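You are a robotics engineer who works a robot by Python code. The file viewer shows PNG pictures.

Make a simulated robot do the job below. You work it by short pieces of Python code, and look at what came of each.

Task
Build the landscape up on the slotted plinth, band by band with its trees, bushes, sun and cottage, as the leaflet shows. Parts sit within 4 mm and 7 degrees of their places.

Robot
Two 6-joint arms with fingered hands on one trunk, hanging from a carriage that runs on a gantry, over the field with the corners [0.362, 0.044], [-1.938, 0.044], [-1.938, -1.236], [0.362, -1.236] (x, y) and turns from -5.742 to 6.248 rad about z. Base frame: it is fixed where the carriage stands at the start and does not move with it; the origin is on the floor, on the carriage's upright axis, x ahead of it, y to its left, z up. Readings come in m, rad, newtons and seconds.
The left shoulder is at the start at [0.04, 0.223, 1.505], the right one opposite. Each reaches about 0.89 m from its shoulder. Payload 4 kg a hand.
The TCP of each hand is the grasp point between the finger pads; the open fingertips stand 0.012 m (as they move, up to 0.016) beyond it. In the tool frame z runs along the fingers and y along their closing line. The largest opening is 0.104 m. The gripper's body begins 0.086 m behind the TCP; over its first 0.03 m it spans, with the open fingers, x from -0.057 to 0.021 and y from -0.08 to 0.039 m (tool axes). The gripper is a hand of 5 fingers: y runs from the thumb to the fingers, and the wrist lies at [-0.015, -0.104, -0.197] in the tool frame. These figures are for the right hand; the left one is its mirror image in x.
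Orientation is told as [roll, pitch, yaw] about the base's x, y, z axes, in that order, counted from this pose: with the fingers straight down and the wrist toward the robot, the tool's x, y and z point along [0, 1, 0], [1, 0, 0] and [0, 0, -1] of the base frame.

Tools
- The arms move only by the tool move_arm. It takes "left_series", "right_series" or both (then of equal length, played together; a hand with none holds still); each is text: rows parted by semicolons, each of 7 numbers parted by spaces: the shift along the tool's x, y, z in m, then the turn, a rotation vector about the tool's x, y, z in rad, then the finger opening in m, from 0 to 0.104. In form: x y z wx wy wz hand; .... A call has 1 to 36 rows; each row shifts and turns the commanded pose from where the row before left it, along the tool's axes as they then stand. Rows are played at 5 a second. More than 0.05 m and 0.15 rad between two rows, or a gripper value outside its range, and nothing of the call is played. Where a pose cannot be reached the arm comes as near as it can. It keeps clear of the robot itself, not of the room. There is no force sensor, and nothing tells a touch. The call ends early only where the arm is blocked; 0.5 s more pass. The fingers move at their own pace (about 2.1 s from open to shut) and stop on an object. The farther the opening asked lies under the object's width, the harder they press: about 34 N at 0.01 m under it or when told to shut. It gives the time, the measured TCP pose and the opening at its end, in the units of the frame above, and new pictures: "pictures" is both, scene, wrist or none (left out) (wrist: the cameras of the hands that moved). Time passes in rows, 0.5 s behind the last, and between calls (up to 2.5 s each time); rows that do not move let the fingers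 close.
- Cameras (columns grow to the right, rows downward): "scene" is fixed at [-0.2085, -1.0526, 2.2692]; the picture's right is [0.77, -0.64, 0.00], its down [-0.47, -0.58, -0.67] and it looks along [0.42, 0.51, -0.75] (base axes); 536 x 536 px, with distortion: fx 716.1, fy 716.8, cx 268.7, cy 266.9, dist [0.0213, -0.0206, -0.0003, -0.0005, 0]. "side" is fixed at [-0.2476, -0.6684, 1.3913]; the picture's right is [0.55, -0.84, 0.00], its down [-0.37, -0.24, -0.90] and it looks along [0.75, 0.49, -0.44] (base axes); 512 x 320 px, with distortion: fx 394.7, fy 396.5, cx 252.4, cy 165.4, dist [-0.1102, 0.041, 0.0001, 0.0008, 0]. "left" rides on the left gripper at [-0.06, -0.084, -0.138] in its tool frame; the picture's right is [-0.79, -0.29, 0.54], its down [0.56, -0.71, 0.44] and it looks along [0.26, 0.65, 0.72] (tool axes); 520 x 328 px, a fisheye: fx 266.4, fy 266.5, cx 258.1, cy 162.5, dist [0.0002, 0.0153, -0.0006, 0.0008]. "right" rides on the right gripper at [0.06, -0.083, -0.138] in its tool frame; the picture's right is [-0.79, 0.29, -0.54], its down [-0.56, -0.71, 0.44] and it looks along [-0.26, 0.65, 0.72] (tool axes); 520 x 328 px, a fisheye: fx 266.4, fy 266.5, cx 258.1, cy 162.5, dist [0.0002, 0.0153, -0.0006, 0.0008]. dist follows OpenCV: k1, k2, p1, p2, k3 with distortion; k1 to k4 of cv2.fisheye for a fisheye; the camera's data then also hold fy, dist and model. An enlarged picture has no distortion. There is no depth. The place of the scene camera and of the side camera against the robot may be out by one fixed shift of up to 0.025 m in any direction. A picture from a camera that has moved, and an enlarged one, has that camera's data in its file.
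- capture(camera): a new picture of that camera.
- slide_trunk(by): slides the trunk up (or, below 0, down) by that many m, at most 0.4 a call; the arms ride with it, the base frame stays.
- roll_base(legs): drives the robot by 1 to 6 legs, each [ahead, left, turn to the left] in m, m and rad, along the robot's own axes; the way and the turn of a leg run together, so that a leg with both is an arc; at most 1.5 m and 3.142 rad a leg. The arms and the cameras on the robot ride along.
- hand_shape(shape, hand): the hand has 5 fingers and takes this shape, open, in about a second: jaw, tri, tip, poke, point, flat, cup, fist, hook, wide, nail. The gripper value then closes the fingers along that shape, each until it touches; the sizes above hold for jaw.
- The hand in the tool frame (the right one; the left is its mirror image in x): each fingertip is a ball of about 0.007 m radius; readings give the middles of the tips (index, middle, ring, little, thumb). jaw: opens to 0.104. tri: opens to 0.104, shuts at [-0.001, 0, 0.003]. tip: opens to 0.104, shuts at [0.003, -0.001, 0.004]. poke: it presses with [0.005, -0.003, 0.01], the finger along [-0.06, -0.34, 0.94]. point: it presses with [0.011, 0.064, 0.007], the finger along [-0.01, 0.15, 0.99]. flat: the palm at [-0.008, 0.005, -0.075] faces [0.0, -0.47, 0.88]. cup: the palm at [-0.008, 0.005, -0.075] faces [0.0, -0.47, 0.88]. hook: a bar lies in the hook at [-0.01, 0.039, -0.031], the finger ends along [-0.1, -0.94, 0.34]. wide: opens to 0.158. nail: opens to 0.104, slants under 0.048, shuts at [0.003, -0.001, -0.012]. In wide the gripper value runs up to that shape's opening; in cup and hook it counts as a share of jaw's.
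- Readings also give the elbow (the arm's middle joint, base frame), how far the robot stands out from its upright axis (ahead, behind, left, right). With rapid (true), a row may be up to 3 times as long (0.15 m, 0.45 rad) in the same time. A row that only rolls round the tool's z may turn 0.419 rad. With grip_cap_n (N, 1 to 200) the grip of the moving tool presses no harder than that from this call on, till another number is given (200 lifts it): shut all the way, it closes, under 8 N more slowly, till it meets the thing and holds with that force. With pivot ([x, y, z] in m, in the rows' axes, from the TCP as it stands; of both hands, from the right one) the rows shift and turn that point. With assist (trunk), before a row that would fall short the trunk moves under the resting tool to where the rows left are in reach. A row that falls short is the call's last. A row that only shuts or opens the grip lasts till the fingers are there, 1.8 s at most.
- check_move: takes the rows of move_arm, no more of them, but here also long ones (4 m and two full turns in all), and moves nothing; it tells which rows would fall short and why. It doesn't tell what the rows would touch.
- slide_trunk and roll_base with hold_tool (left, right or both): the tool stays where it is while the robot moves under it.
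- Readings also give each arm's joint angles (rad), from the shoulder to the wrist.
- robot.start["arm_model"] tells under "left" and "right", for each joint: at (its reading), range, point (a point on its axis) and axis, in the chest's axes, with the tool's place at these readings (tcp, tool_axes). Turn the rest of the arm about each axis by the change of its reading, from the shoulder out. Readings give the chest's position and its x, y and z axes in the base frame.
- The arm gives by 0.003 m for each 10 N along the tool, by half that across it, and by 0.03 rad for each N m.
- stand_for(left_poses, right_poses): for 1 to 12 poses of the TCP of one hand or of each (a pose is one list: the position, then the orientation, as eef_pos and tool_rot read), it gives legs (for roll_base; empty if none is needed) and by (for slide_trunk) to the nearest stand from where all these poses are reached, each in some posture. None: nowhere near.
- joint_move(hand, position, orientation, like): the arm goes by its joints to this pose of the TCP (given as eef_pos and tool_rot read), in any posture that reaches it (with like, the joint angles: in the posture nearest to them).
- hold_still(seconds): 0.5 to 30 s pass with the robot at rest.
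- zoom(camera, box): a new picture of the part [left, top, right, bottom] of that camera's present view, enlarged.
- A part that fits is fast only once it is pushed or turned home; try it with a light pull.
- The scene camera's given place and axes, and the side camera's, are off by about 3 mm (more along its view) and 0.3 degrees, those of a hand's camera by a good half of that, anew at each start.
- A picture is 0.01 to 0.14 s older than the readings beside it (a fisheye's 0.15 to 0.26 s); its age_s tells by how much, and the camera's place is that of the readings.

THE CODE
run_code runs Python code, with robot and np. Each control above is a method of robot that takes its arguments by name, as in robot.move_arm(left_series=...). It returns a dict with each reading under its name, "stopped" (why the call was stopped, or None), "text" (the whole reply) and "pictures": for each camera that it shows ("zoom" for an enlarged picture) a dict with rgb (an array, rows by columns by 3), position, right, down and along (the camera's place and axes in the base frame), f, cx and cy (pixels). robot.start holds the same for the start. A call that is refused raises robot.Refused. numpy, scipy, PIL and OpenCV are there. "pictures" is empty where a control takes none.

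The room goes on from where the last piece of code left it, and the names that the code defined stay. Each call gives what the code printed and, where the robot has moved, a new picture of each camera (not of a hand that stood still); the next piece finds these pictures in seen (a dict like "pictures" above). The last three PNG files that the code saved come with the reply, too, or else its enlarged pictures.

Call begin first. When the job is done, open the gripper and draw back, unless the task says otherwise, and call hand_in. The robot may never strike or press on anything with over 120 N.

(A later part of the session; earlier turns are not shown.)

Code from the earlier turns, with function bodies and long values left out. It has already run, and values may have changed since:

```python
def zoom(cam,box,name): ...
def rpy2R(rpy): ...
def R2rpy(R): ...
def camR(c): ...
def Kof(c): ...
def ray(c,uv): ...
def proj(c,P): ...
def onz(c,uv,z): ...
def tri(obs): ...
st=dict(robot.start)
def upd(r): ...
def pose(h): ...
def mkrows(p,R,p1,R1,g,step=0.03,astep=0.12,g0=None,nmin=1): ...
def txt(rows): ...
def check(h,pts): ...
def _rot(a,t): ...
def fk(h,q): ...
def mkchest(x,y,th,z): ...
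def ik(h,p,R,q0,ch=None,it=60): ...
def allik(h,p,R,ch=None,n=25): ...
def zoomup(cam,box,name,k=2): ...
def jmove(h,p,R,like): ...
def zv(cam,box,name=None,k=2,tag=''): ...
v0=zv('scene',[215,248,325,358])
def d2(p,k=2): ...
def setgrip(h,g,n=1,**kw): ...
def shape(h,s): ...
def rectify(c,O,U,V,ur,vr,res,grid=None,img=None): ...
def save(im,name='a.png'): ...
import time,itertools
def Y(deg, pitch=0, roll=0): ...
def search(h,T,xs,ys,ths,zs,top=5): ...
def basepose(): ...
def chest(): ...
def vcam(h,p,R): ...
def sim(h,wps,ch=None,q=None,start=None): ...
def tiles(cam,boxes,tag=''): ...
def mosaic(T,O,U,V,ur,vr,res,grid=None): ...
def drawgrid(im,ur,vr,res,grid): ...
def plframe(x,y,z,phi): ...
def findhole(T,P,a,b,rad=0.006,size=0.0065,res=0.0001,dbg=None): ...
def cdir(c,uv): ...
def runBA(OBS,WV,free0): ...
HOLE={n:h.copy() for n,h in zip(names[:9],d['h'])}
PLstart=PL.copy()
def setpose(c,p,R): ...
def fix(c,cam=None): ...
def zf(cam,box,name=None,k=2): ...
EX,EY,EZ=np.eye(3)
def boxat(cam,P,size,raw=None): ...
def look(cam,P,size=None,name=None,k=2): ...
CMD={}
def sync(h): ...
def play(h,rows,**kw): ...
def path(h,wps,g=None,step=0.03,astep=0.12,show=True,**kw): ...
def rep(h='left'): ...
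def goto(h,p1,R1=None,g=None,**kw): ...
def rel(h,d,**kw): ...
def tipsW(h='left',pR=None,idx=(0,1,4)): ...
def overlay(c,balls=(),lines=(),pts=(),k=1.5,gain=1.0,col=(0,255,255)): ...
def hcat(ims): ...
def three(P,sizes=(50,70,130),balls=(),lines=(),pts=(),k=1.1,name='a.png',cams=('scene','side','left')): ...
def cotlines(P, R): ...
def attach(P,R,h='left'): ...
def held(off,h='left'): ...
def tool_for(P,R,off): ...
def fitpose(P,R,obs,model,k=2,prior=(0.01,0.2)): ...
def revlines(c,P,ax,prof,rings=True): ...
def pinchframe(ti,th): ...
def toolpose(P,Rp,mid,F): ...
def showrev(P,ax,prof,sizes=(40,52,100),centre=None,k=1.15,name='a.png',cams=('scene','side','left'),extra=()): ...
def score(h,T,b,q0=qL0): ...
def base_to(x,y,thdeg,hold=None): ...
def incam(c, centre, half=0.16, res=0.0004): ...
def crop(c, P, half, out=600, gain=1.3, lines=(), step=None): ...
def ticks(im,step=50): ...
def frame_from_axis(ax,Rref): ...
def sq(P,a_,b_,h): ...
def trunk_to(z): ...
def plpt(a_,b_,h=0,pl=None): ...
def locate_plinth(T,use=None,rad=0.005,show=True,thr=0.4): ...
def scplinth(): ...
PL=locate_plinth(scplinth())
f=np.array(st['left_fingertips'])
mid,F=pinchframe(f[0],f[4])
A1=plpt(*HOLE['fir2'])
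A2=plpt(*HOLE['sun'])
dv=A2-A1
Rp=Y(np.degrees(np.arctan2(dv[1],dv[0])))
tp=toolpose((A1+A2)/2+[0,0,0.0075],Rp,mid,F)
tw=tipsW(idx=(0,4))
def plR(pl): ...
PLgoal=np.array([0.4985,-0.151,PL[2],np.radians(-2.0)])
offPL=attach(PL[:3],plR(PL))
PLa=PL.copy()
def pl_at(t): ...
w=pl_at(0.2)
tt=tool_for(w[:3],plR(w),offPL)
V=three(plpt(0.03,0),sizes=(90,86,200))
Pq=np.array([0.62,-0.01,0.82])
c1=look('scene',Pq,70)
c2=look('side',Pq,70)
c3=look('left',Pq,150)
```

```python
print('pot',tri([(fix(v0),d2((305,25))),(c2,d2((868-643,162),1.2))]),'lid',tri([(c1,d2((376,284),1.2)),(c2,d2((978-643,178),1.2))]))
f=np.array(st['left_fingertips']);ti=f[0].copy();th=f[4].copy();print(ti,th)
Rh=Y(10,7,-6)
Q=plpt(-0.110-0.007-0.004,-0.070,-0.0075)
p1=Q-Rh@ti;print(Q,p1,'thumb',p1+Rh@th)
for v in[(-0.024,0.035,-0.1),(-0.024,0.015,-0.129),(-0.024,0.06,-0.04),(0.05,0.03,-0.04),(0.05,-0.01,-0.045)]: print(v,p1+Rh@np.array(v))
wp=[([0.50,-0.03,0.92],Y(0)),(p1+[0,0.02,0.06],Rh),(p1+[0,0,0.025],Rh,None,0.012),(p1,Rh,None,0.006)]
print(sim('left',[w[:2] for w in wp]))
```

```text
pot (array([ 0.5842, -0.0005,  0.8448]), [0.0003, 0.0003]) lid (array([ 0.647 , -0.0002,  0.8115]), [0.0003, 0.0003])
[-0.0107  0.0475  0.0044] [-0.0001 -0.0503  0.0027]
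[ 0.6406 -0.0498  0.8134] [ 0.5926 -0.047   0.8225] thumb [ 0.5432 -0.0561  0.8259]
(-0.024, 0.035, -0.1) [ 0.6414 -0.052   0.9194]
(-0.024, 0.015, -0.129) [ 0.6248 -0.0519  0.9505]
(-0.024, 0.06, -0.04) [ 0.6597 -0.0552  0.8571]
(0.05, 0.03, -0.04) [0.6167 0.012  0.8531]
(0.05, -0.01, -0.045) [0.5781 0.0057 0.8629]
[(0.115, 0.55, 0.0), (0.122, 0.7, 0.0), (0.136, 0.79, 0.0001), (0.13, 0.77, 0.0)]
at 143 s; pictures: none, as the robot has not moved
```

```python
Rh=Y(10,10,-4);p1=Q-Rh@ti;print('thumb',p1+Rh@th)
path('left',[([0.50,-0.03,0.92],Y(0)),(p1+[0,0.02,0.06],Rh),(p1+[0,0,0.025],Rh,None,0.012),(p1,Rh,None,0.006)])
dirp=np.array([np.cos(np.radians(205)),np.sin(np.radians(205)),0])
for i in range(3):
    rel('left',dirp*0.004,step=0.002);print(st['left_fingertips'][0])
    PL2=locate_plinth(scplinth(),rad=0.010)
V=three(Q,sizes=(80,86,200))
```

```text
thumb [ 0.544  -0.056   0.8314]
left at [ 0.5934 -0.0471  0.8252] meas-cmd [ 0.2 -0.1 -0.1] [ 0.01 -0.14  0.03] open 0.0834
left at [ 0.5915 -0.0478  0.8232] meas-cmd [ 1.9  0.9 -2.1] [ 0.01 -0.14  0.14] open 0.0834
[-0.0107, 0.0475, 0.0044]
plinth [ 0.5441 -0.151 ] phi 16.33 ['bushL', 'cot', 'bushR', 'fir1', 'fir2', 'pop1', 'pop2', 'pop3', 'sun'] res 0.22
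left at [ 0.5876 -0.0505  0.8248] meas-cmd [ 1.6 -0.1 -0.5] [ 0.24 -0.11  0.16] open 0.0826
[-0.01, 0.049, 0.0037]
plinth [ 0.5441 -0.151 ] phi 16.33 ['bushL', 'cot', 'bushR', 'fir1', 'fir2', 'pop1', 'pop2', 'pop3', 'sun'] res 0.23
left at [ 0.5829 -0.0511  0.8262] meas-cmd [0.6 1.  0.9] [ 0.19 -0.17  0.29] open 0.0838
[-0.0097, 0.0475, 0.0043]
plinth [ 0.5416 -0.1524] phi 16.97 ['bushL', 'cot', 'bushR', 'fir1', 'fir2', 'pop1', 'pop2', 'pop3', 'sun'] res 0.23
at 150 s; pictures: scene, left, side, a.png
```

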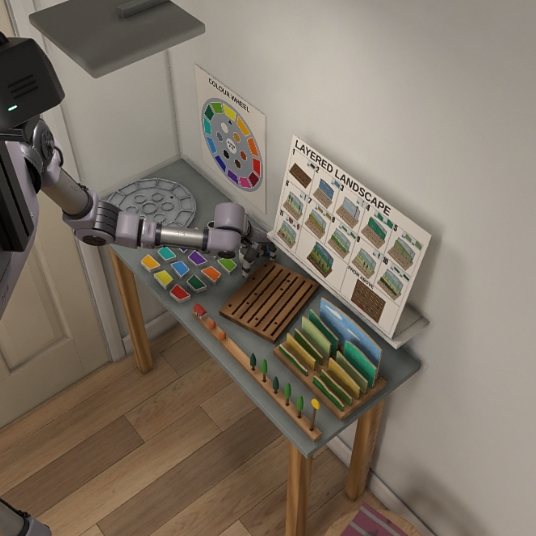

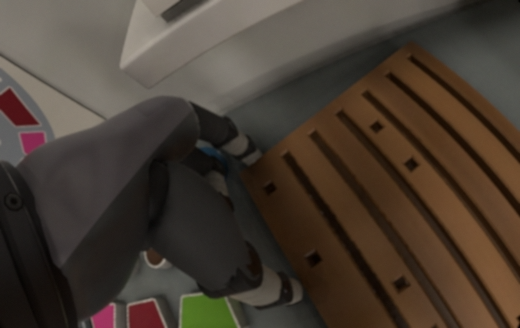

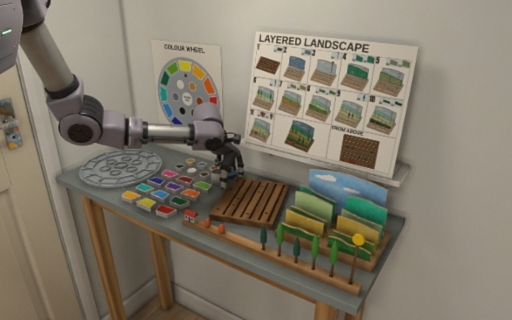

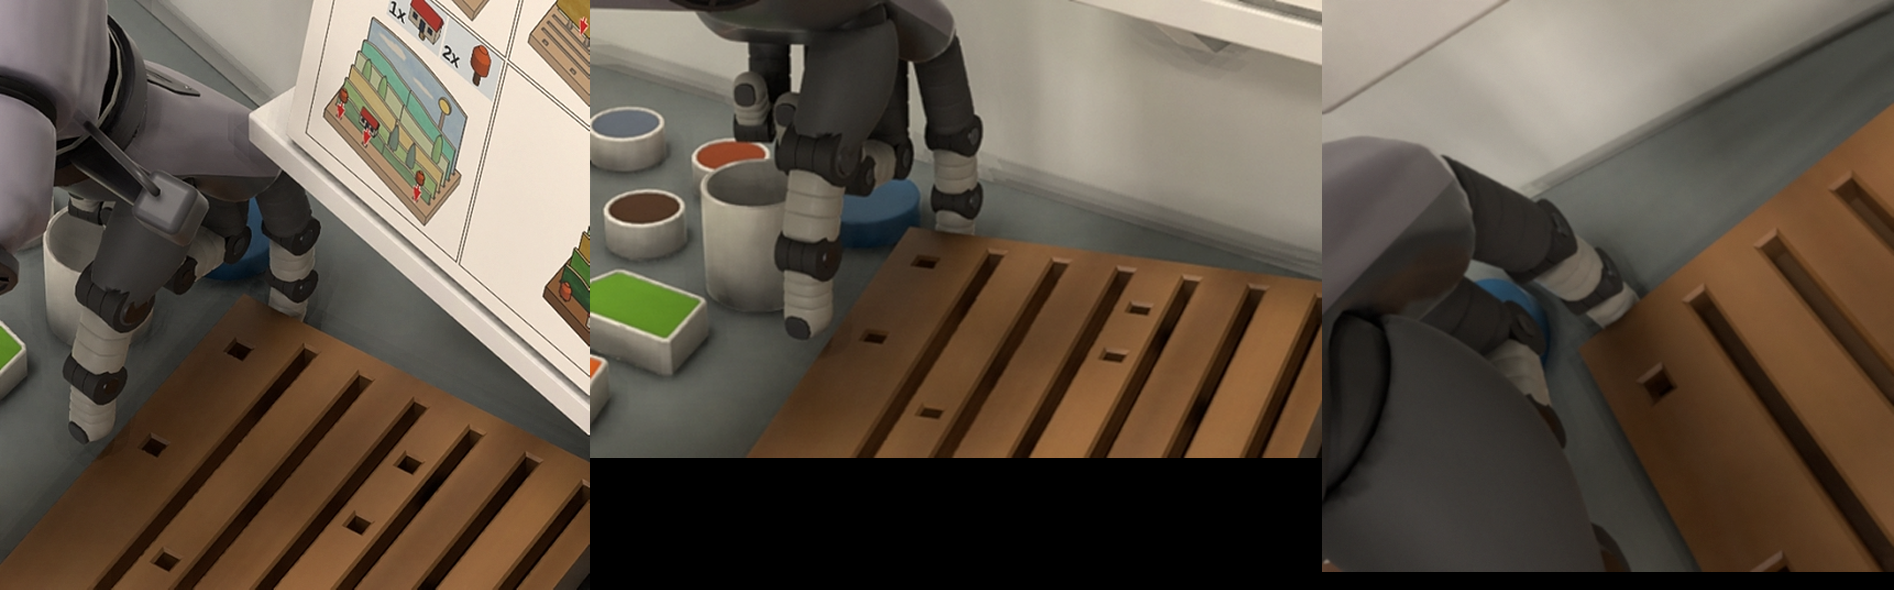

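```python
PL=PL2.copy()
def pushsim(pl,a_,b_,nrm,offdeg,dist,c2_=0.0111,n=20):
    pl=pl.copy();out=[]
    for i in range(n+1):
        O_,A_,B_=plframe(*pl);N=A_*nrm[0]+B_*nrm[1];C=plpt(a_,b_,-0.0075,pl);out.append((C-N*0.007,pl.copy()))
        f=_rot(EZ,np.radians(offdeg))@N;r=C-O_;pl[:2]+=f[:2]*dist/n;pl[3]+=np.cross(r,f)[2]/c2_*dist/n
    return out
tr=pushsim(PL,0.088,0.085,(0,-1),20,0.03)
for q_,pl in tr[::5]: print(q_,pl[:2],np.degrees(pl[3]))
# leave the far corner
path('left',[(CMD['left'][0]+[0.005,0.002,0],None,None,0.003),(CMD['left'][0]+[0.005,0.008,0.03],None,None,0.01),([0.52,-0.05,0.92],Y(0))])
Rh=Y(-73,11,0);O_,A_,B_=plframe(*PL)
Q=tr[0][0]+B_*0.003;p1=Q-Rh@ti;print(Q,'thumb',p1+Rh@th)
for v in[(-0.011,0.06,-0.04),(0.05,0.04,-0.09),(0.05,0.04,-0.045)]: print(v,p1+Rh@np.array(v))
wp=[(p1+[0,0.02,0.08],Rh),(p1+[0,0,0.025],Rh,None,0.012),(p1,Rh,None,0.006)]
print(sim('left',[w[:2] for w in wp]))
path('left',wp)
V=three(Q+[0,0,0.02],sizes=(70,80,200))
```

```text
[ 0.4843 -0.2661  0.8134] [ 0.5416 -0.1524] 16.973105950241045
[ 0.4716 -0.2553  0.8134] [ 0.5373 -0.1462] 12.646319816578018
[ 0.4597 -0.2436  0.8134] [ 0.5334 -0.1398] 8.319533682914992
[ 0.4487 -0.231   0.8134] [ 0.5301 -0.1331] 3.992747549251966
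[ 0.4387 -0.2177  0.8134] [ 0.5272 -0.1262] -0.33403858441105905
left at [ 0.5188 -0.0486  0.92  ] meas-cmd [-1.2  1.4  0. ] [-0.06  0.11  0.29] open 0.0818
[ 0.4852 -0.2689  0.8134] thumb [ 0.4673 -0.1743  0.8338]
(-0.011, 0.06, -0.04) [ 0.491  -0.2888  0.8546]
(0.05, 0.04, -0.09) [ 0.5463 -0.2614  0.9075]
(0.05, 0.04, -0.045) [ 0.5438 -0.2531  0.8634]
[(0.124, 0.58, 0.0), (0.139, 0.52, 0.0), (0.13, 0.51, 0.0)]
left at [ 0.481  -0.2226  0.8257] meas-cmd [-1.  -0.6 -1.1] [ 0.07 -0.04  0.05] open 0.0818
at 157 s; pictures: scene, left, side, a.png
```

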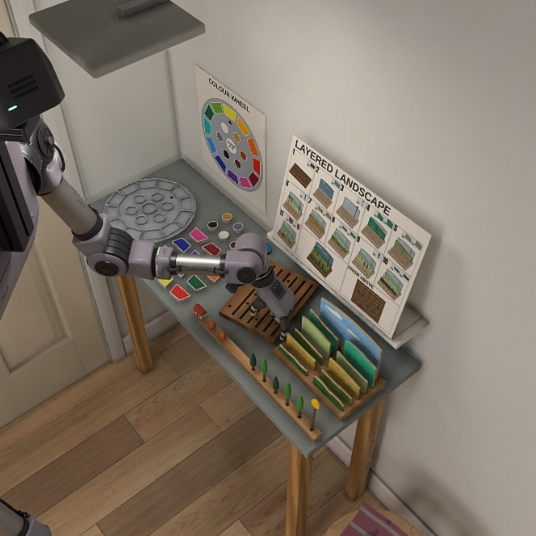

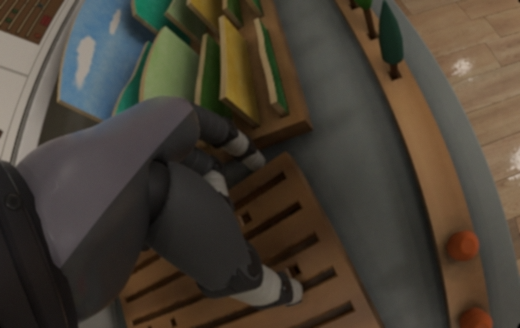

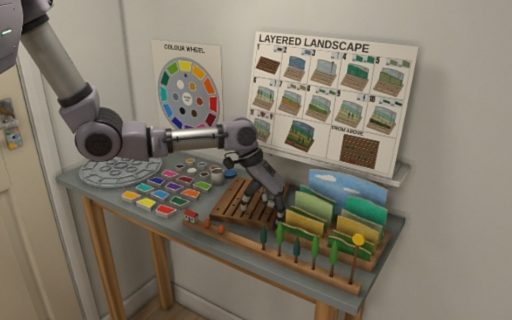

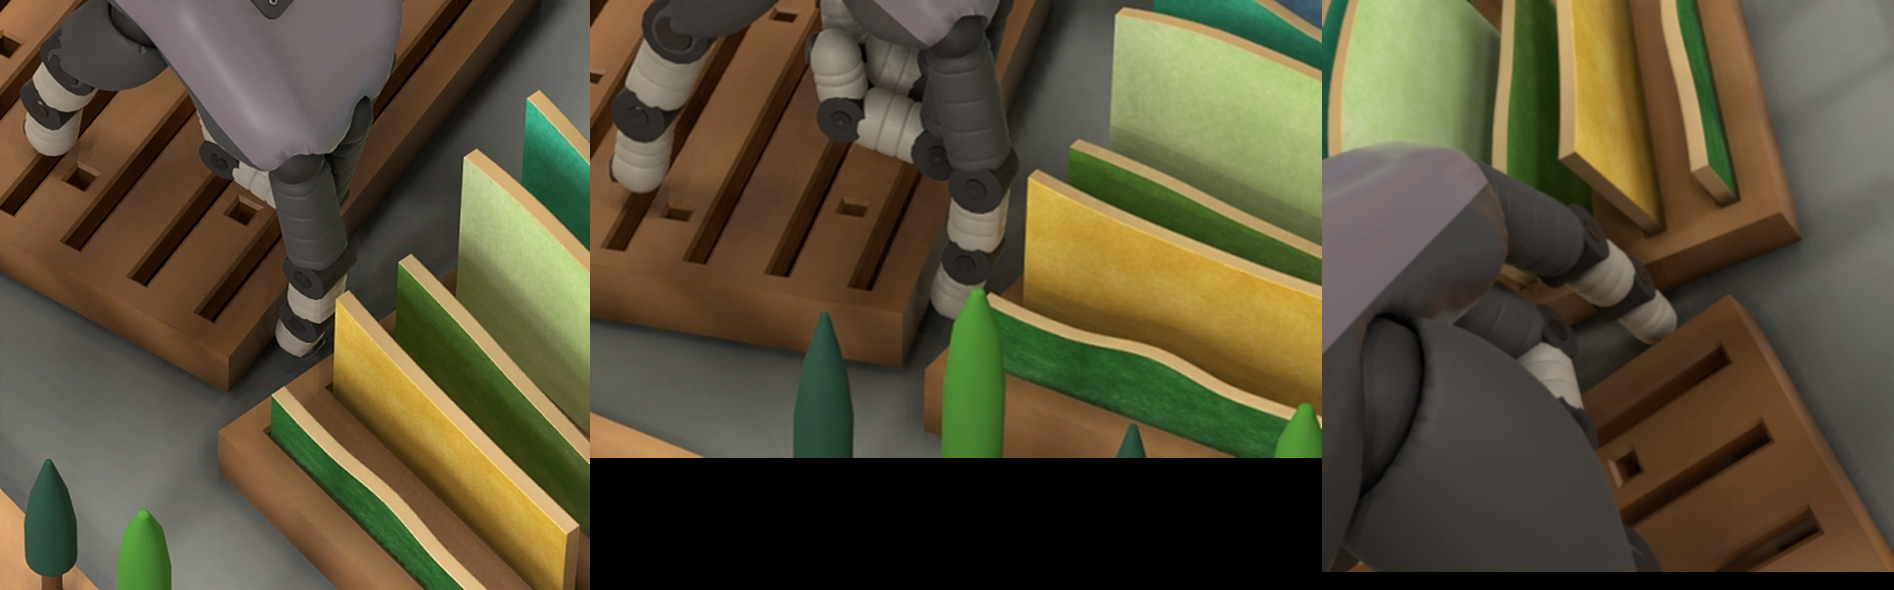

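```python
def track(guess,rad=0.007):
    global PL
    PL=np.array(guess,float);PL=locate_plinth(scplinth(),rad=rad);return PL
prev=tr[0][1].copy()
for i in(2,6,10,14):
    dpl=tr[i][1]-prev;prev=tr[i][1].copy()
    Rh=Y(np.degrees(tr[i][1][3])-90,11,0)
    goto('left',tr[i][0]-Rh@ti,Rh,step=0.004,show=False);print('model',tr[i][1][:2],np.degrees(tr[i][1][3]))
    track(PL+dpl*(0.6 if i==2 else 1))
save(overlay(look('scene',plpt(0,0),130),k=1.5))
```

```text
model [ 0.5398 -0.15  ] 15.242391496775834
plinth [ 0.5408 -0.1528] phi 17.11 ['bushR', 'pop1', 'pop3'] res 0.1
model [ 0.5365 -0.145 ] 11.780962589845412
plinth [ 0.5379 -0.1448] phi 12.67 ['bushR', 'pop1', 'pop3'] res 0.12
model [ 0.5334 -0.1398] 8.319533682914992
plinth [ 0.5357 -0.14  ] phi 9.93 ['bushL', 'bushR', 'pop1', 'pop3'] res 0.1
model [ 0.5307 -0.1345] 4.858104775984572
plinth [ 0.5334 -0.1331] phi 6.08 ['bushL', 'bushR', 'pop1', 'pop3'] res 0.08
at 161 s; pictures: scene, left, side, a.png
```

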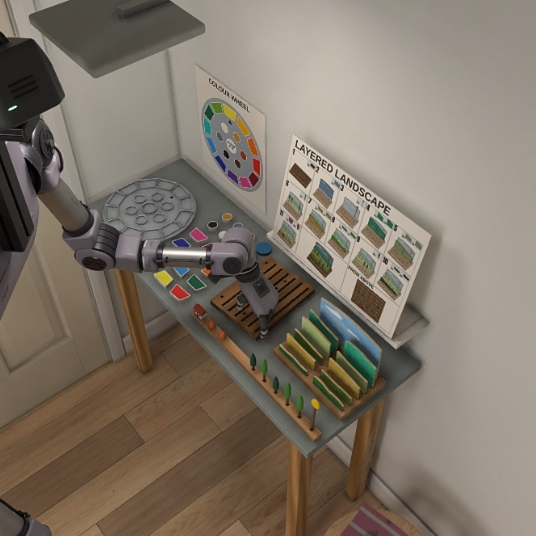

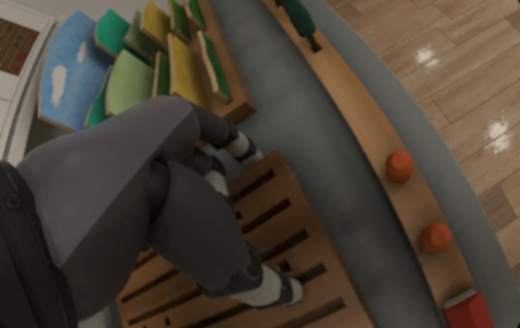

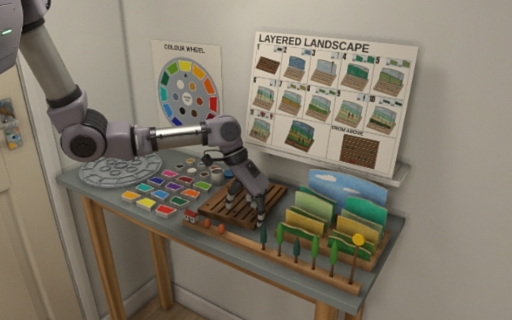

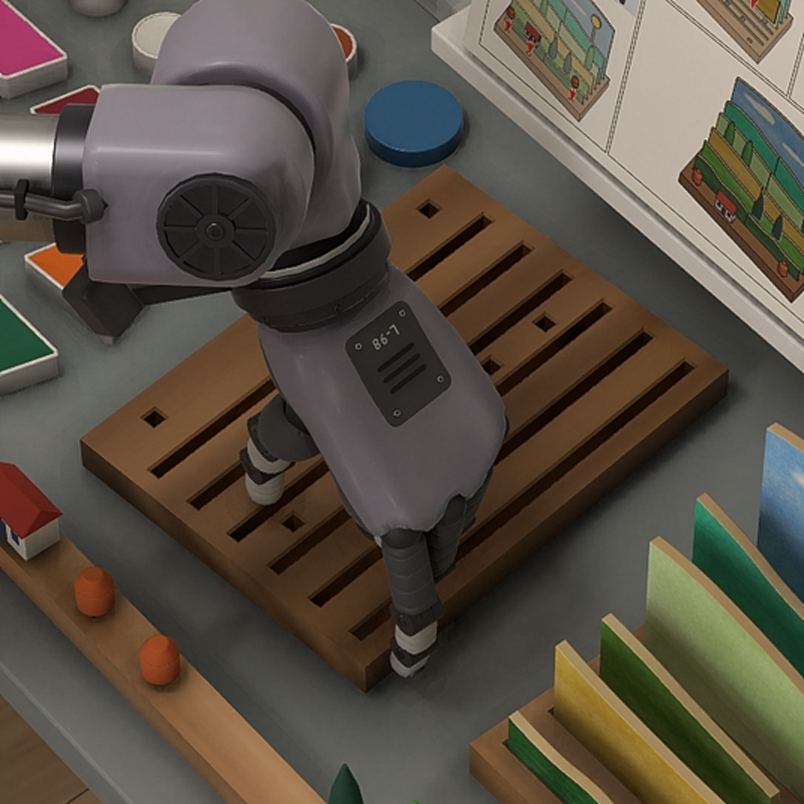

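```python
for it in range(3):
    if np.degrees(PL[3])<0.7: break
    need=min(np.radians(3.2),PL[3]);t2=pushsim(PL,0.093,0.085,(0,-1),12,need/9.7,n=4)
    Rh=Y(np.degrees(t2[-1][1][3])-90,11,0);pcur=CMD['left'][0]+CMD['left'][1]@ti
    goto('left',pcur+(t2[-1][0]-t2[0][0])-Rh@ti,Rh,step=0.004,show=False);track(t2[-1][1])
p=CMD['left'][0]
path('left',[(p+[0,-0.006,0],None,None,0.003),(p+[0,-0.008,0.03],None,None,0.01),(p+[0.02,0.02,0.08],None),([0.52,-0.05,0.92],Y(0))])
track(PL)
Q=plpt(-0.110-0.007-0.004,-0.072,-0.0075);Rh=Y(5,10,-6);p1=Q-Rh@ti;print(Q,'thumb',p1+Rh@th)
for v in[(-0.024,0.035,-0.1),(-0.024,0.015,-0.129),(-0.024,0.06,-0.04),(0.05,0.03,-0.045),(0.05,-0.01,-0.05)]: print(v,p1+Rh@np.array(v))
save(overlay(look('scene',plpt(0,0),130),k=1.2))
```

```text
plinth [ 0.5318 -0.1281] phi 3.41 ['bushL', 'bushR', 'pop1', 'pop2', 'pop3'] res 0.1
plinth [ 0.5306 -0.1237] phi 1.0 ['bushL', 'bushR', 'pop1', 'pop2', 'pop3'] res 0.11
plinth [ 0.5305 -0.1206] phi -0.55 ['bushL', 'bushR', 'pop1', 'pop2', 'pop3'] res 0.11
left at [ 0.5198 -0.0509  0.919 ] meas-cmd [-0.2 -0.9 -1. ] [-0.34 -0.11  0.06] open 0.0827
plinth [ 0.5306 -0.1196] phi -0.98 ['bushL', 'cot', 'bushR', 'fir1', 'fir2', 'pop1', 'pop2', 'pop3', 'sun'] res 0.16
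[ 0.6529 -0.0496  0.8134] thumb [ 0.5561 -0.0474  0.831 ]
(-0.024, 0.035, -0.1) [ 0.659  -0.0514  0.9192]
(-0.024, 0.015, -0.129) [ 0.6441 -0.0497  0.9511]
(-0.024, 0.06, -0.04) [ 0.6737 -0.0564  0.8561]
(0.05, 0.03, -0.045) [0.6374 0.0148 0.8586]
(0.05, -0.01, -0.05) [0.5989 0.0119 0.8705]
at 169 s; pictures: scene, left, side, a.png
```

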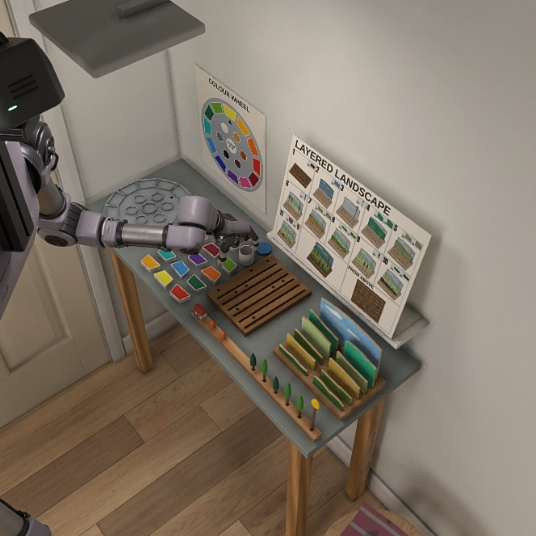

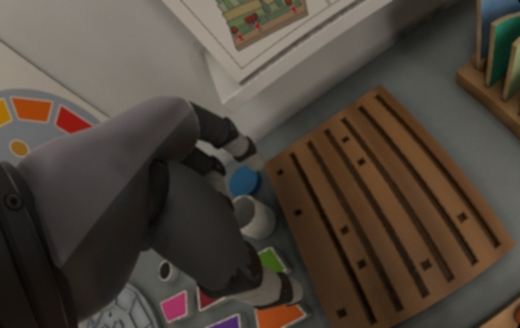

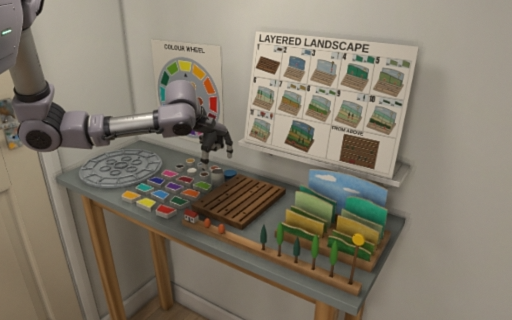

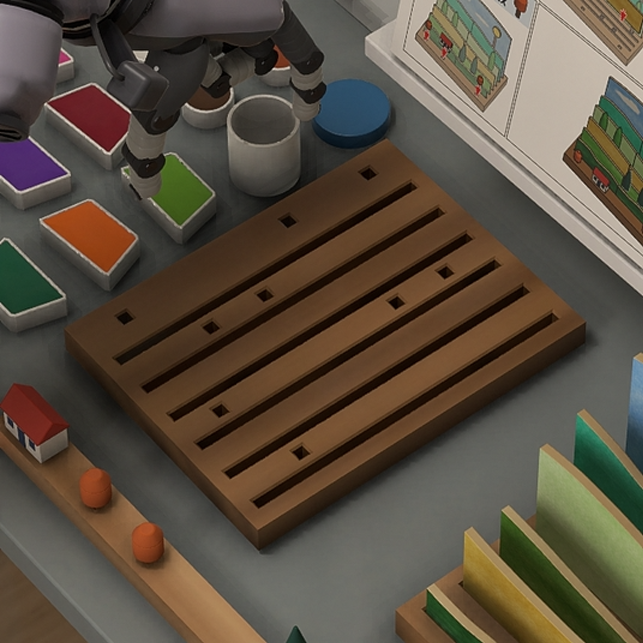

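```python
goto('left',[0.48,-0.08,0.93],Y(-50))
shape('left','poke');print(np.array(st['left_fingertips']),st['left_opening'])
p,R=pose('left');z=look('side',p+[0,0,0.07],110)
save(mosaic([z],p,R[:,1],R[:,2],(-0.17,0.06),(-0.26,0.03),0.0003,0.02))
```

```text
left at [ 0.4806 -0.0805  0.9297] meas-cmd [ 0.6 -0.5 -0.3] [ 0.03 -0.12  0.38] open 0.0827
[[-0.0066  0.0024  0.0035]
 [ 0.0097 -0.0028 -0.0447]
 [ 0.0266 -0.0066 -0.051 ]
 [ 0.0419 -0.0096 -0.0551]
 [-0.0144  0.0005 -0.0363]] 0.0
at 172 s; pictures: scene, left, side, a.png
```

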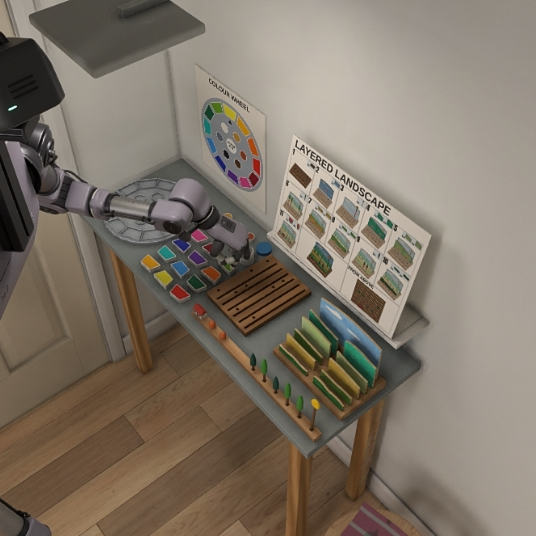

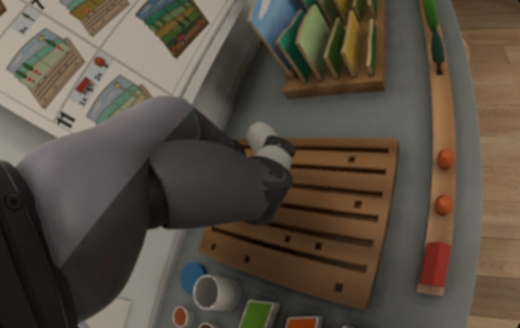

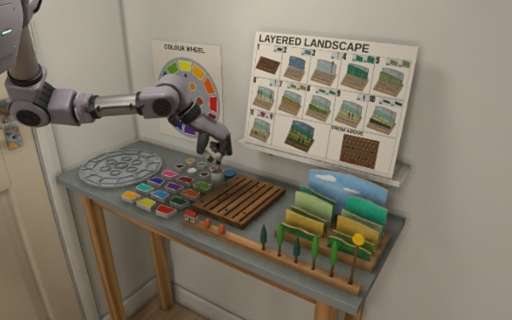

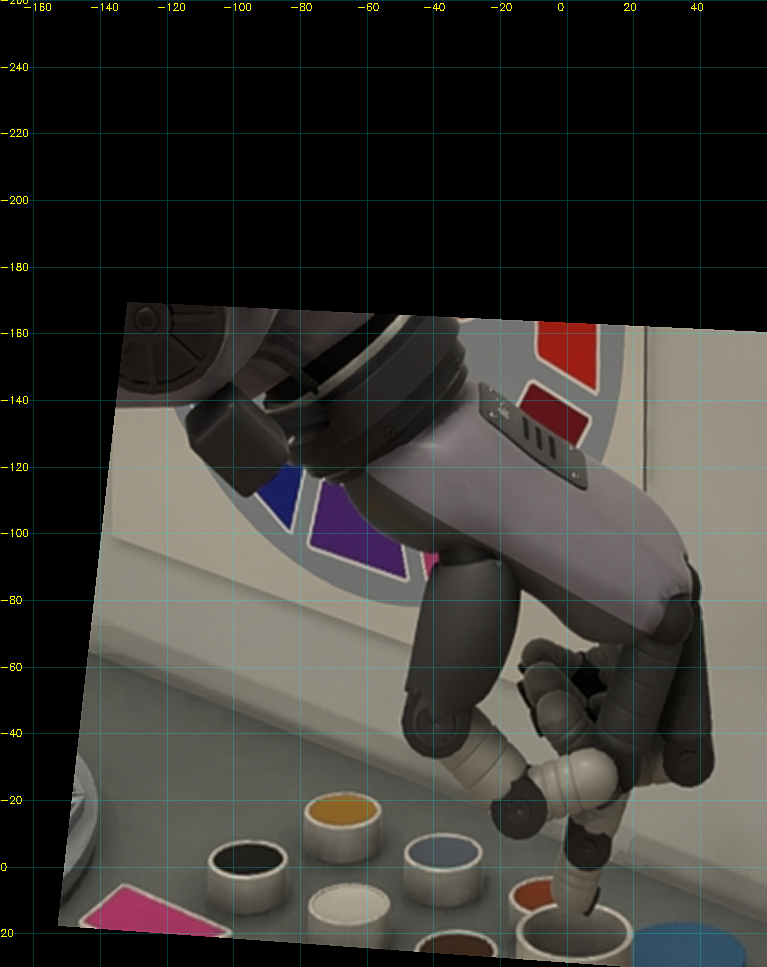

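```python
tpk=np.array([-0.0066,0.0024,0.0035]);Rh=Y(0,-20,-4)
Q0=plpt(-0.110-0.007-0.005,-0.080,-0.0075);Q1=plpt(-0.110-0.007-0.003,-0.060,-0.0075);print(Q0,Q1)
wp=[([0.54,-0.03,0.92],Y(0,-10)),(Q0-Rh@tpk+[0,0.012,0.065],Rh),(Q0-Rh@tpk+[0,0.004,0.02],Rh,None,0.012),(Q0-Rh@tpk,Rh,None,0.006)]
print(sim('left',[w[:2] for w in wp]))
path('left',wp,g=0.0)
V=three(Q0+[-0.02,0,0.06],sizes=(110,110,250))
```

```text
[ 0.654  -0.0417  0.8134] [ 0.6516 -0.0616  0.8134]
[(0.105, 0.52, 0.0), (0.072, 0.8, 0.0001), (0.049, 0.79, 0.0), (0.039, 0.77, 0.0)]
left at [ 0.6504 -0.0348  0.8143] meas-cmd [-0.3  0.  -1.2] [-0.17 -0.23  0.17] open 0.0
at 177 s; pictures: scene, left, side, a.png
```

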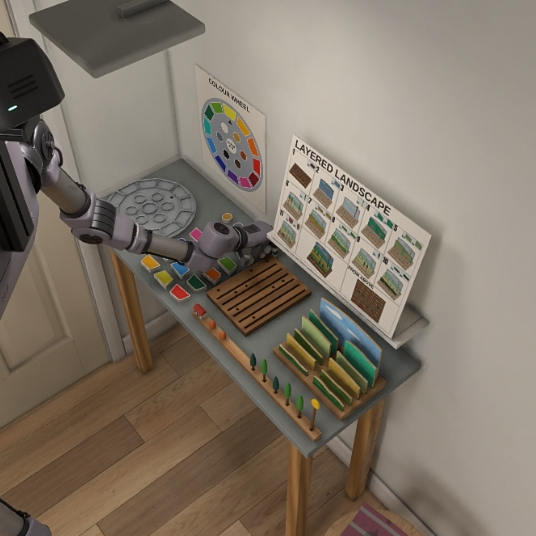

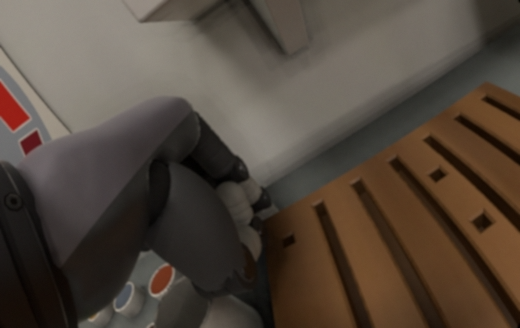

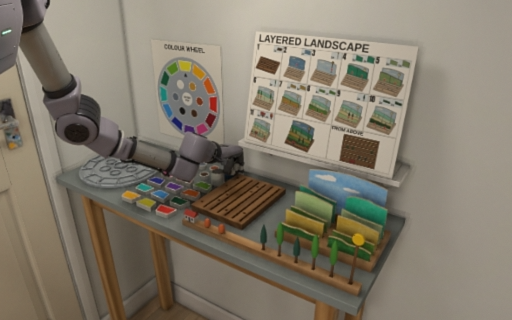

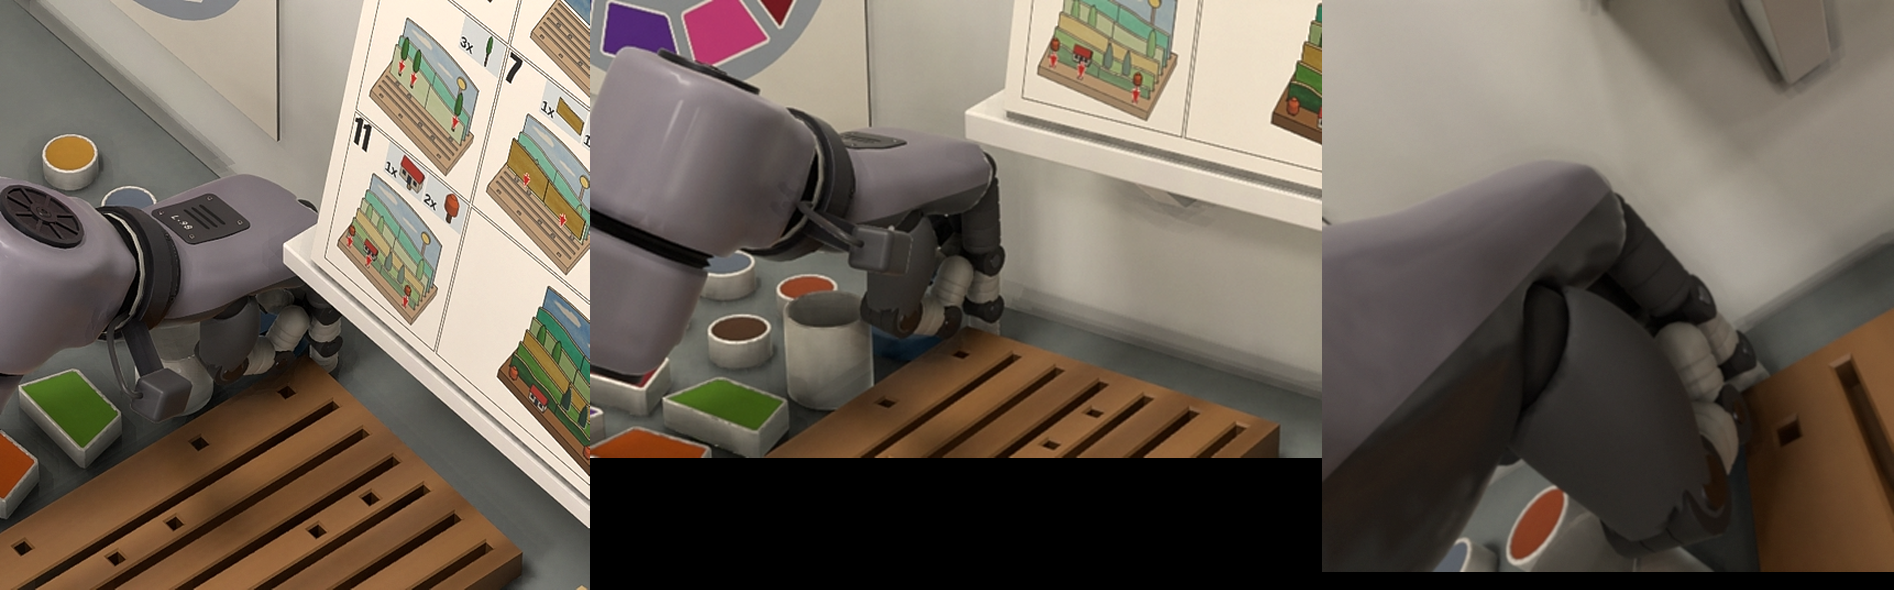

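```python
goto('left',Q1-Rh@tpk,Rh,step=0.005)
rel('left',[-0.004,0,0],step=0.002,show=False);track(PL)
for it in range(5):
    rem=PL[0]-0.499
    if rem<0.0008: break
    ang=np.radians(np.clip(210+3*(np.degrees(PL[3])+2),195,222));dv=np.array([np.cos(ang),np.sin(ang),0])*min(0.010,rem/abs(np.cos(ang)))
    rel('left',dv,step=0.0025,show=False);track(PL+np.r_[dv[:2]*0.85,0,0])
print('shift',np.linalg.norm(PL[:2]-PLstart[:2]),'corners',plpt(0.11,0.085),plpt(0.11,-0.085),'sky far end',plpt(-0.1,0.0707))
save(overlay(look('scene',plpt(0,0),130),k=1.2))
```

```text
left at [ 0.6489 -0.0551  0.8151] meas-cmd [ 0.5 -0.3 -0.4] [-0.17 -0.23  0.22] open 0.0
plinth [ 0.5306 -0.1196] phi -0.98 ['bushR', 'fir1', 'fir2', 'pop1', 'pop2', 'pop3', 'sun'] res 0.13
plinth [ 0.5202 -0.1224] phi 0.73 ['bushR', 'fir1', 'fir2', 'pop1', 'pop2', 'pop3', 'sun'] res 0.14
plinth [ 0.5164 -0.1238] phi 1.11 ['bushR', 'fir1', 'fir2', 'pop1', 'pop2', 'pop3', 'sun'] res 0.11
plinth [ 0.5067 -0.1273] phi 1.72 ['bushR', 'fir1', 'fir2', 'pop1', 'pop2', 'pop3', 'sun'] res 0.16
plinth [ 0.4984 -0.1307] phi 2.01 ['bushR', 'fir1', 'fir2', 'pop1', 'pop2', 'pop3', 'sun'] res 0.16
shift 0.050061526338949267 corners [ 0.3915 -0.2195  0.8209] [ 0.3855 -0.0496  0.8209] sky far end [ 0.6009 -0.1978  0.8209]
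at 185 s; pictures: scene, left, side, a.png
```

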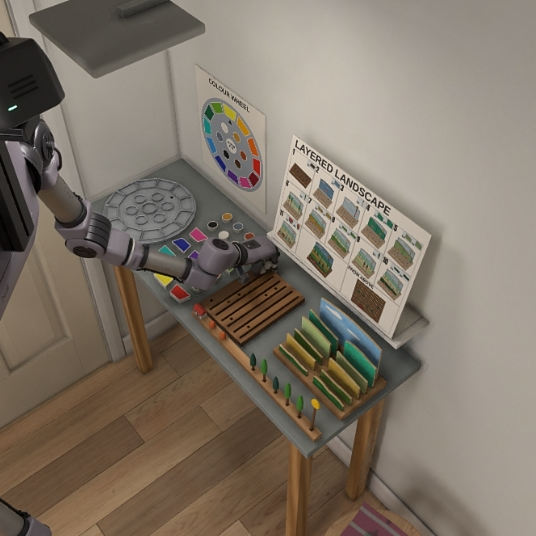

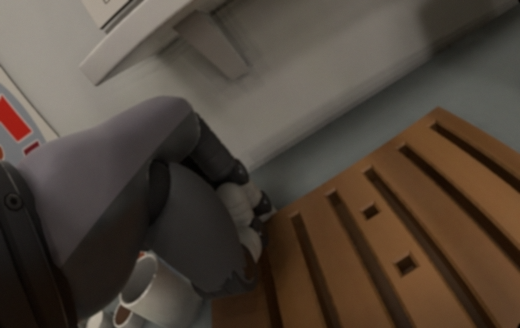

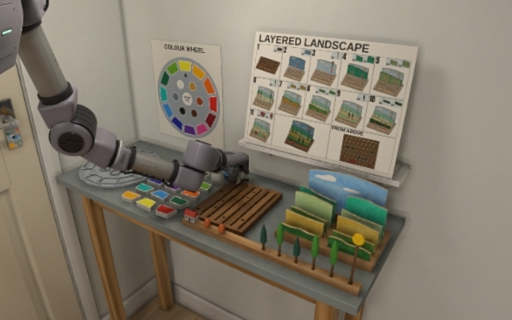

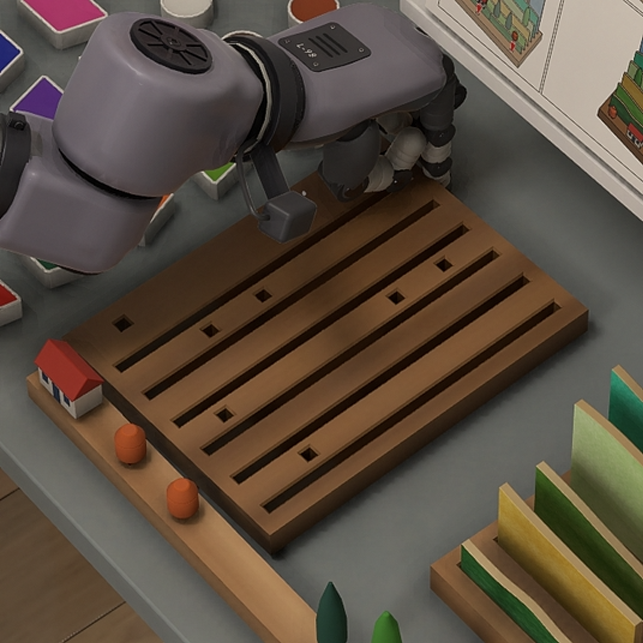

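```python
p=CMD['left'][0]
path('left',[(p+[0.005,0.004,0.002],None,None,0.003),(p+[0.006,0.034,0.005],None,None,0.008),(p+[0.0,0.042,0.03],None,None,0.008),(p+[-0.05,0.04,0.08],None),([0.52,-0.04,0.90],Y(-88,0,10))])
track(PL)
Rh=Y(-88,0,10);tr=pushsim(PL,-0.046,-0.085,(0,1),0,0.017,n=4)
for q_,pl in tr: print(q_,pl[:2],np.degrees(pl[3]))
Q=tr[0][0]+[0,0.005,0]
path('left',[(Q-Rh@tpk+[0,0,0.03],Rh),(Q-Rh@tpk,Rh,None,0.008)])
prev=tr[0][1]
for q_,pl in tr[1:]:
    goto('left',q_-Rh@tpk+[0,0.001,0],Rh,step=0.002,show=False);track(PL+(pl-prev));prev=pl
print('shift',np.linalg.norm(PL[:2]-PLstart[:2]),'corners',plpt(0.11,0.085),plpt(0.11,-0.085),'sky far end',plpt(-0.1,0.0707))
save(overlay(look('scene',plpt(0,0),130),k=1.2))
```

```text
left at [ 0.5198 -0.0423  0.9011] meas-cmd [-0.2 -2.3  1.1] [-0.4  -0.16  0.28] open 0.0
plinth [ 0.4984 -0.1307] phi 1.97 ['bushL', 'cot', 'bushR', 'fir1', 'fir2', 'pop1', 'pop2', 'pop3', 'sun'] res 0.15
[ 0.5413 -0.0372  0.8134] [ 0.4984 -0.1307] 1.9669144735006017
[ 0.543  -0.0422  0.8134] [ 0.4986 -0.135 ] 0.9577861045990174
[ 0.5447 -0.0473  0.8134] [ 0.4987 -0.1392] -0.051342264302569336
[ 0.5464 -0.0523  0.8134] [ 0.4987 -0.1435] -1.0604706332041551
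[ 0.5479 -0.0574  0.8134] [ 0.4986 -0.1477] -2.069599002105741
left at [ 0.5467 -0.0301  0.8174] meas-cmd [-0.4 -0.5 -0.6] [-0.05 -0.09  0.51] open 0.0
plinth [ 0.4985 -0.1307] phi 2.01 ['cot', 'bushR', 'fir1', 'fir2', 'pop1', 'pop2', 'pop3', 'sun'] res 0.13
plinth [ 0.4987 -0.1338] phi 1.07 ['cot', 'bushR', 'fir1', 'fir2', 'pop1', 'pop2', 'pop3', 'sun'] res 0.14
plinth [ 0.4979 -0.141 ] phi -0.71 ['cot', 'bushR', 'fir1', 'fir2', 'pop1', 'pop2', 'pop3', 'sun'] res 0.13
plinth [ 0.4974 -0.1452] phi -1.76 ['cot', 'bushR', 'fir1', 'fir2', 'pop1', 'pop2', 'pop3', 'sun'] res 0.19
shift 0.04714657761326279 corners [ 0.3848 -0.2268  0.8209] [ 0.39   -0.0569  0.8209] sky far end [ 0.5952 -0.2189  0.8209]
at 196 s; pictures: scene, left, side, a.png
```

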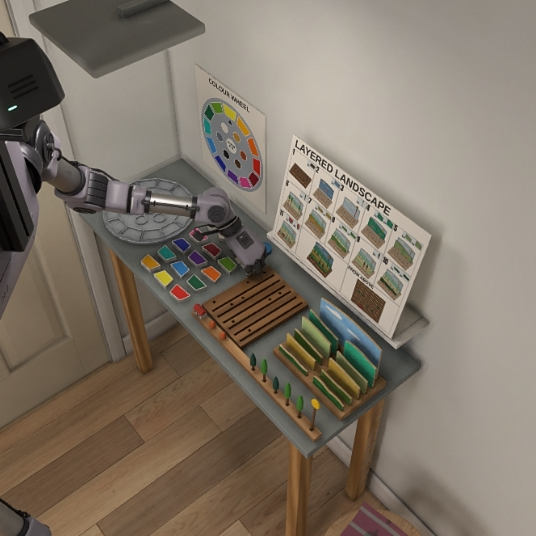

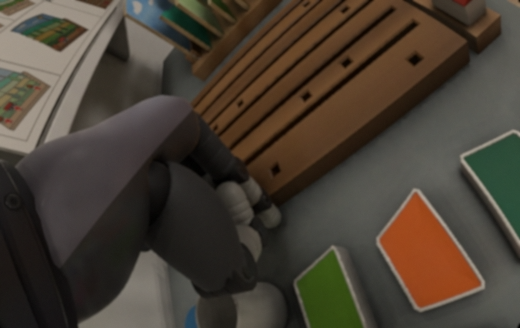

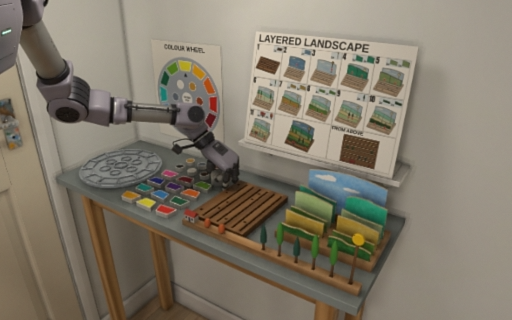

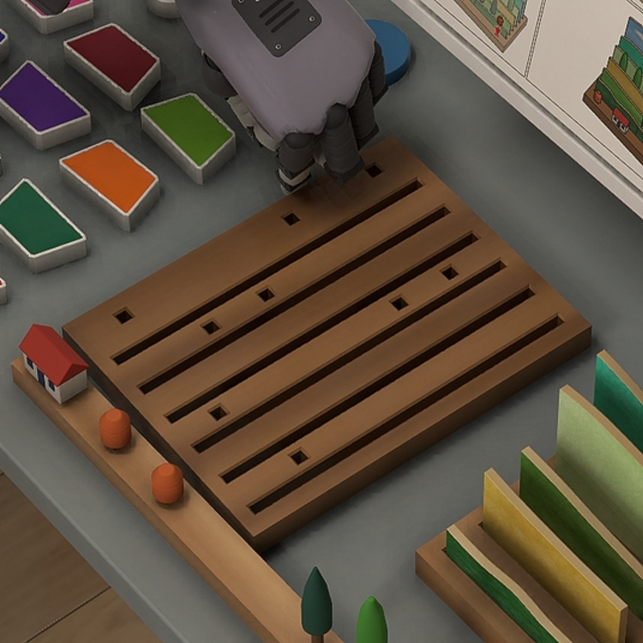

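```python
p=CMD['left'][0]
path('left',[(p+[0,0.005,0.002],None,None,0.003),(p+[-0.01,0.008,0.05],None,None,0.012),([0.45,-0.02,0.97],Y(-60))])
shape('left','tri');setgrip('left',0.02)
T=scplinth();PL=locate_plinth(T)
O_,A_,B_=plframe(*PL)
im=mosaic(T,O_-[0,0,0.0015],A_,B_,(-0.11,0.11),(-0.085,0.085),0.0001)[...,0].astype(float)
def cross(prof,x0,res):
    t=(np.percentile(prof,90)*0.75+np.percentile(prof,5)*1.25)/2;s=prof-t;i=np.where(s[:-1]*s[1:]<0)[0];return np.round((x0+(i+s[i]/(s[i]-s[i+1]))*res)*1000,2)
for a0 in(-0.06,-0.01,0.03,0.092):
    j=int((a0+0.11)/0.0001);print(a0,cross(im[:,j-20:j+20].mean(1),-0.085,0.0001))
for b0 in(0.0707,0.0467,0.0227,-0.0013,-0.0253,-0.0493):
    j=int((b0+0.085)/0.0001);print(b0,cross(np.minimum(im[j-8:j+8].mean(0),200),-0.11,0.0001))
TR=[([0.574,-0.406,0.945],Y(0,-20)),([0.574,-0.406,1.0],Y(0,-10)),([0.55,-0.47,0.90],Y(0,-10)),([0.454,-0.47,0.84],Y(0,-10)),([0.454,-0.33,0.84],Y(0,-10)),([0.5,-0.33,0.98],Y(0,-10)),([0.47,-0.27,1.03],Y(-50,-10))]
res=[(score('left',TR,b),b) for b in itertools.product([-0.2,-0.15,-0.1,-0.05,0],[-0.6,-0.5,-0.4,-0.3,-0.2,-0.1],[-75,-60,-45,-30,-15],[1.41])]
res.sort(key=lambda a:-a[0])
for a in res[:10]: print(round(float(a[0]),2),a[1])
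save(np.zeros((8,8,3),np.uint8))
```

```text
left at [ 0.4507 -0.021   0.967 ] meas-cmd [ 0.7 -1.  -3. ] [-0.06 -0.23  0.01] open 0.0
plinth [ 0.4973 -0.1455] phi -1.85 ['bushL', 'cot', 'bushR', 'fir1', 'fir2', 'pop1', 'pop2', 'pop3', 'sun'] res 0.15
-0.06 [-51.82 -46.37 -27.84 -22.27  -3.9    1.74  20.25  25.62  44.07  49.6   68.14  73.64  84.35]
-0.01 [-51.95 -46.49 -28.03 -22.47  -4.     1.51  20.07  25.49  43.95  49.47  68.01  73.57  84.29]
0.03 [-52.04 -46.57 -28.14 -22.52  -4.04   1.38  19.96  25.46  43.89  49.38  67.88  73.42  84.28]
0.092 [-52.18 -46.72 -28.32 -22.63  -4.18   1.26  19.69  25.35  43.76  49.24  67.65  73.31  84.09]
0.0707 [-97.83 -68.01 -67.78 -66.51 -66.49 -65.8  -65.24 -63.8  -63.24 -61.47 -61.23 -59.73 -59.59 -59.17 -58.72 -57.93 -51.41 -51.26 -50.8  -50.24  20.38
  22.04  23.67  23.96  38.58  39.29  47.16  47.9   52.5   52.66  62.71  64.03  67.61  67.99  69.68  70.33  70.44  70.86  71.73  72.25  73.66  74.49
  74.61  75.1   75.97  76.09  77.01  77.81  79.84  80.23  80.56  81.36  81.53  85.48  85.7  100.38]
0.0467 [-98.17 -88.14 -87.77 -86.26 -86.03 -84.9  -83.53 -83.31 -82.6  -81.55 -80.39 -79.07 -78.32 -78.21 -74.25 -73.6  -72.95 -72.71 -70.1  -69.34 -63.62
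 -63.57 -52.84 -52.46 -46.88 -46.46 -46.09 -45.98 -43.89 -43.61 -41.75 -40.3  -39.25 -38.6  -37.51 -36.6  -35.88 -34.51 -32.6  -32.   -31.6  -29.29
 -27.93 -22.41 -22.4  -21.71 -21.15  14.81  50.82  66.19  93.28 100.29]
0.0227 [-98.09 -80.88 -80.5  -76.81 -76.38 -74.14 -73.35 -72.29 -62.21 -61.89 -61.57 -60.56 -57.27 -45.38 -45.27 -41.97 -41.67 -39.38  22.06  22.75  66.58
  66.61  69.39  72.52  74.16  75.02  75.18  77.31  77.69 100.3 ]
-0.0013 [-97.71 -97.35 -54.63 -54.53 -53.37 -53.23 -52.23 -50.11 -50.07 -19.72  51.01  65.98  97.09 100.08]
-0.0253 [ 14.8   15.35  15.68  32.44  33.84  34.07  85.67  85.96  88.35  88.73  91.53 100.04]
-0.0493 [-98.49 -95.7  -56.97 -56.34 -55.86 -54.99 -53.01 -52.96 -52.84 -51.44 -50.71 -47.11 -46.57 -40.67 -40.02 -39.41 -38.73 -37.11 -34.56 -33.78 -33.41
 -33.36 -24.14 -23.97 -16.37 -16.15 -13.65 -12.76  -7.72  -7.31  -5.35  -5.03  -4.47  -4.18   2.69   3.55   5.03   5.55   7.69   8.14   8.49   9.86
  10.36  10.99  11.37  12.72  13.87  14.95  21.61  22.22  25.13  25.31  26.39  26.64  27.09  27.57  33.84  34.04  37.51  38.01  38.66  39.89  41.82
  42.25  43.98  45.89  46.05  47.87  49.37  51.37  51.99  53.64  53.76  53.81  56.87  59.04  59.21  59.41  60.73  61.47  61.75  63.14  63.44  65.27
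  65.33  67.98  68.18  70.56  70.98  72.41  72.89  75.02  75.45  76.77  76.83  77.28  78.46  79.86  80.32  80.74  81.51  83.99  84.56  87.01  87.51
  89.77  89.86  89.94  90.06  90.81  91.18 100.02]
0.45 (-0.2, -0.6, -15, 1.41)
0.4 (-0.2, -0.5, -30, 1.41)
0.34 (-0.15, -0.6, -15, 1.41)
0.32 (-0.15, -0.1, -60, 1.41)
0.3 (-0.2, -0.3, -30, 1.41)
0.3 (-0.15, -0.5, -15, 1.41)
0.3 (0, -0.2, -75, 1.41)
0.3 (0, -0.4, -45, 1.41)
0.29 (-0.05, -0.6, -15, 1.41)
0.29 (-0.1, -0.2, -60, 1.41)
at 203 s; pictures: scene, left, side, a.png
```

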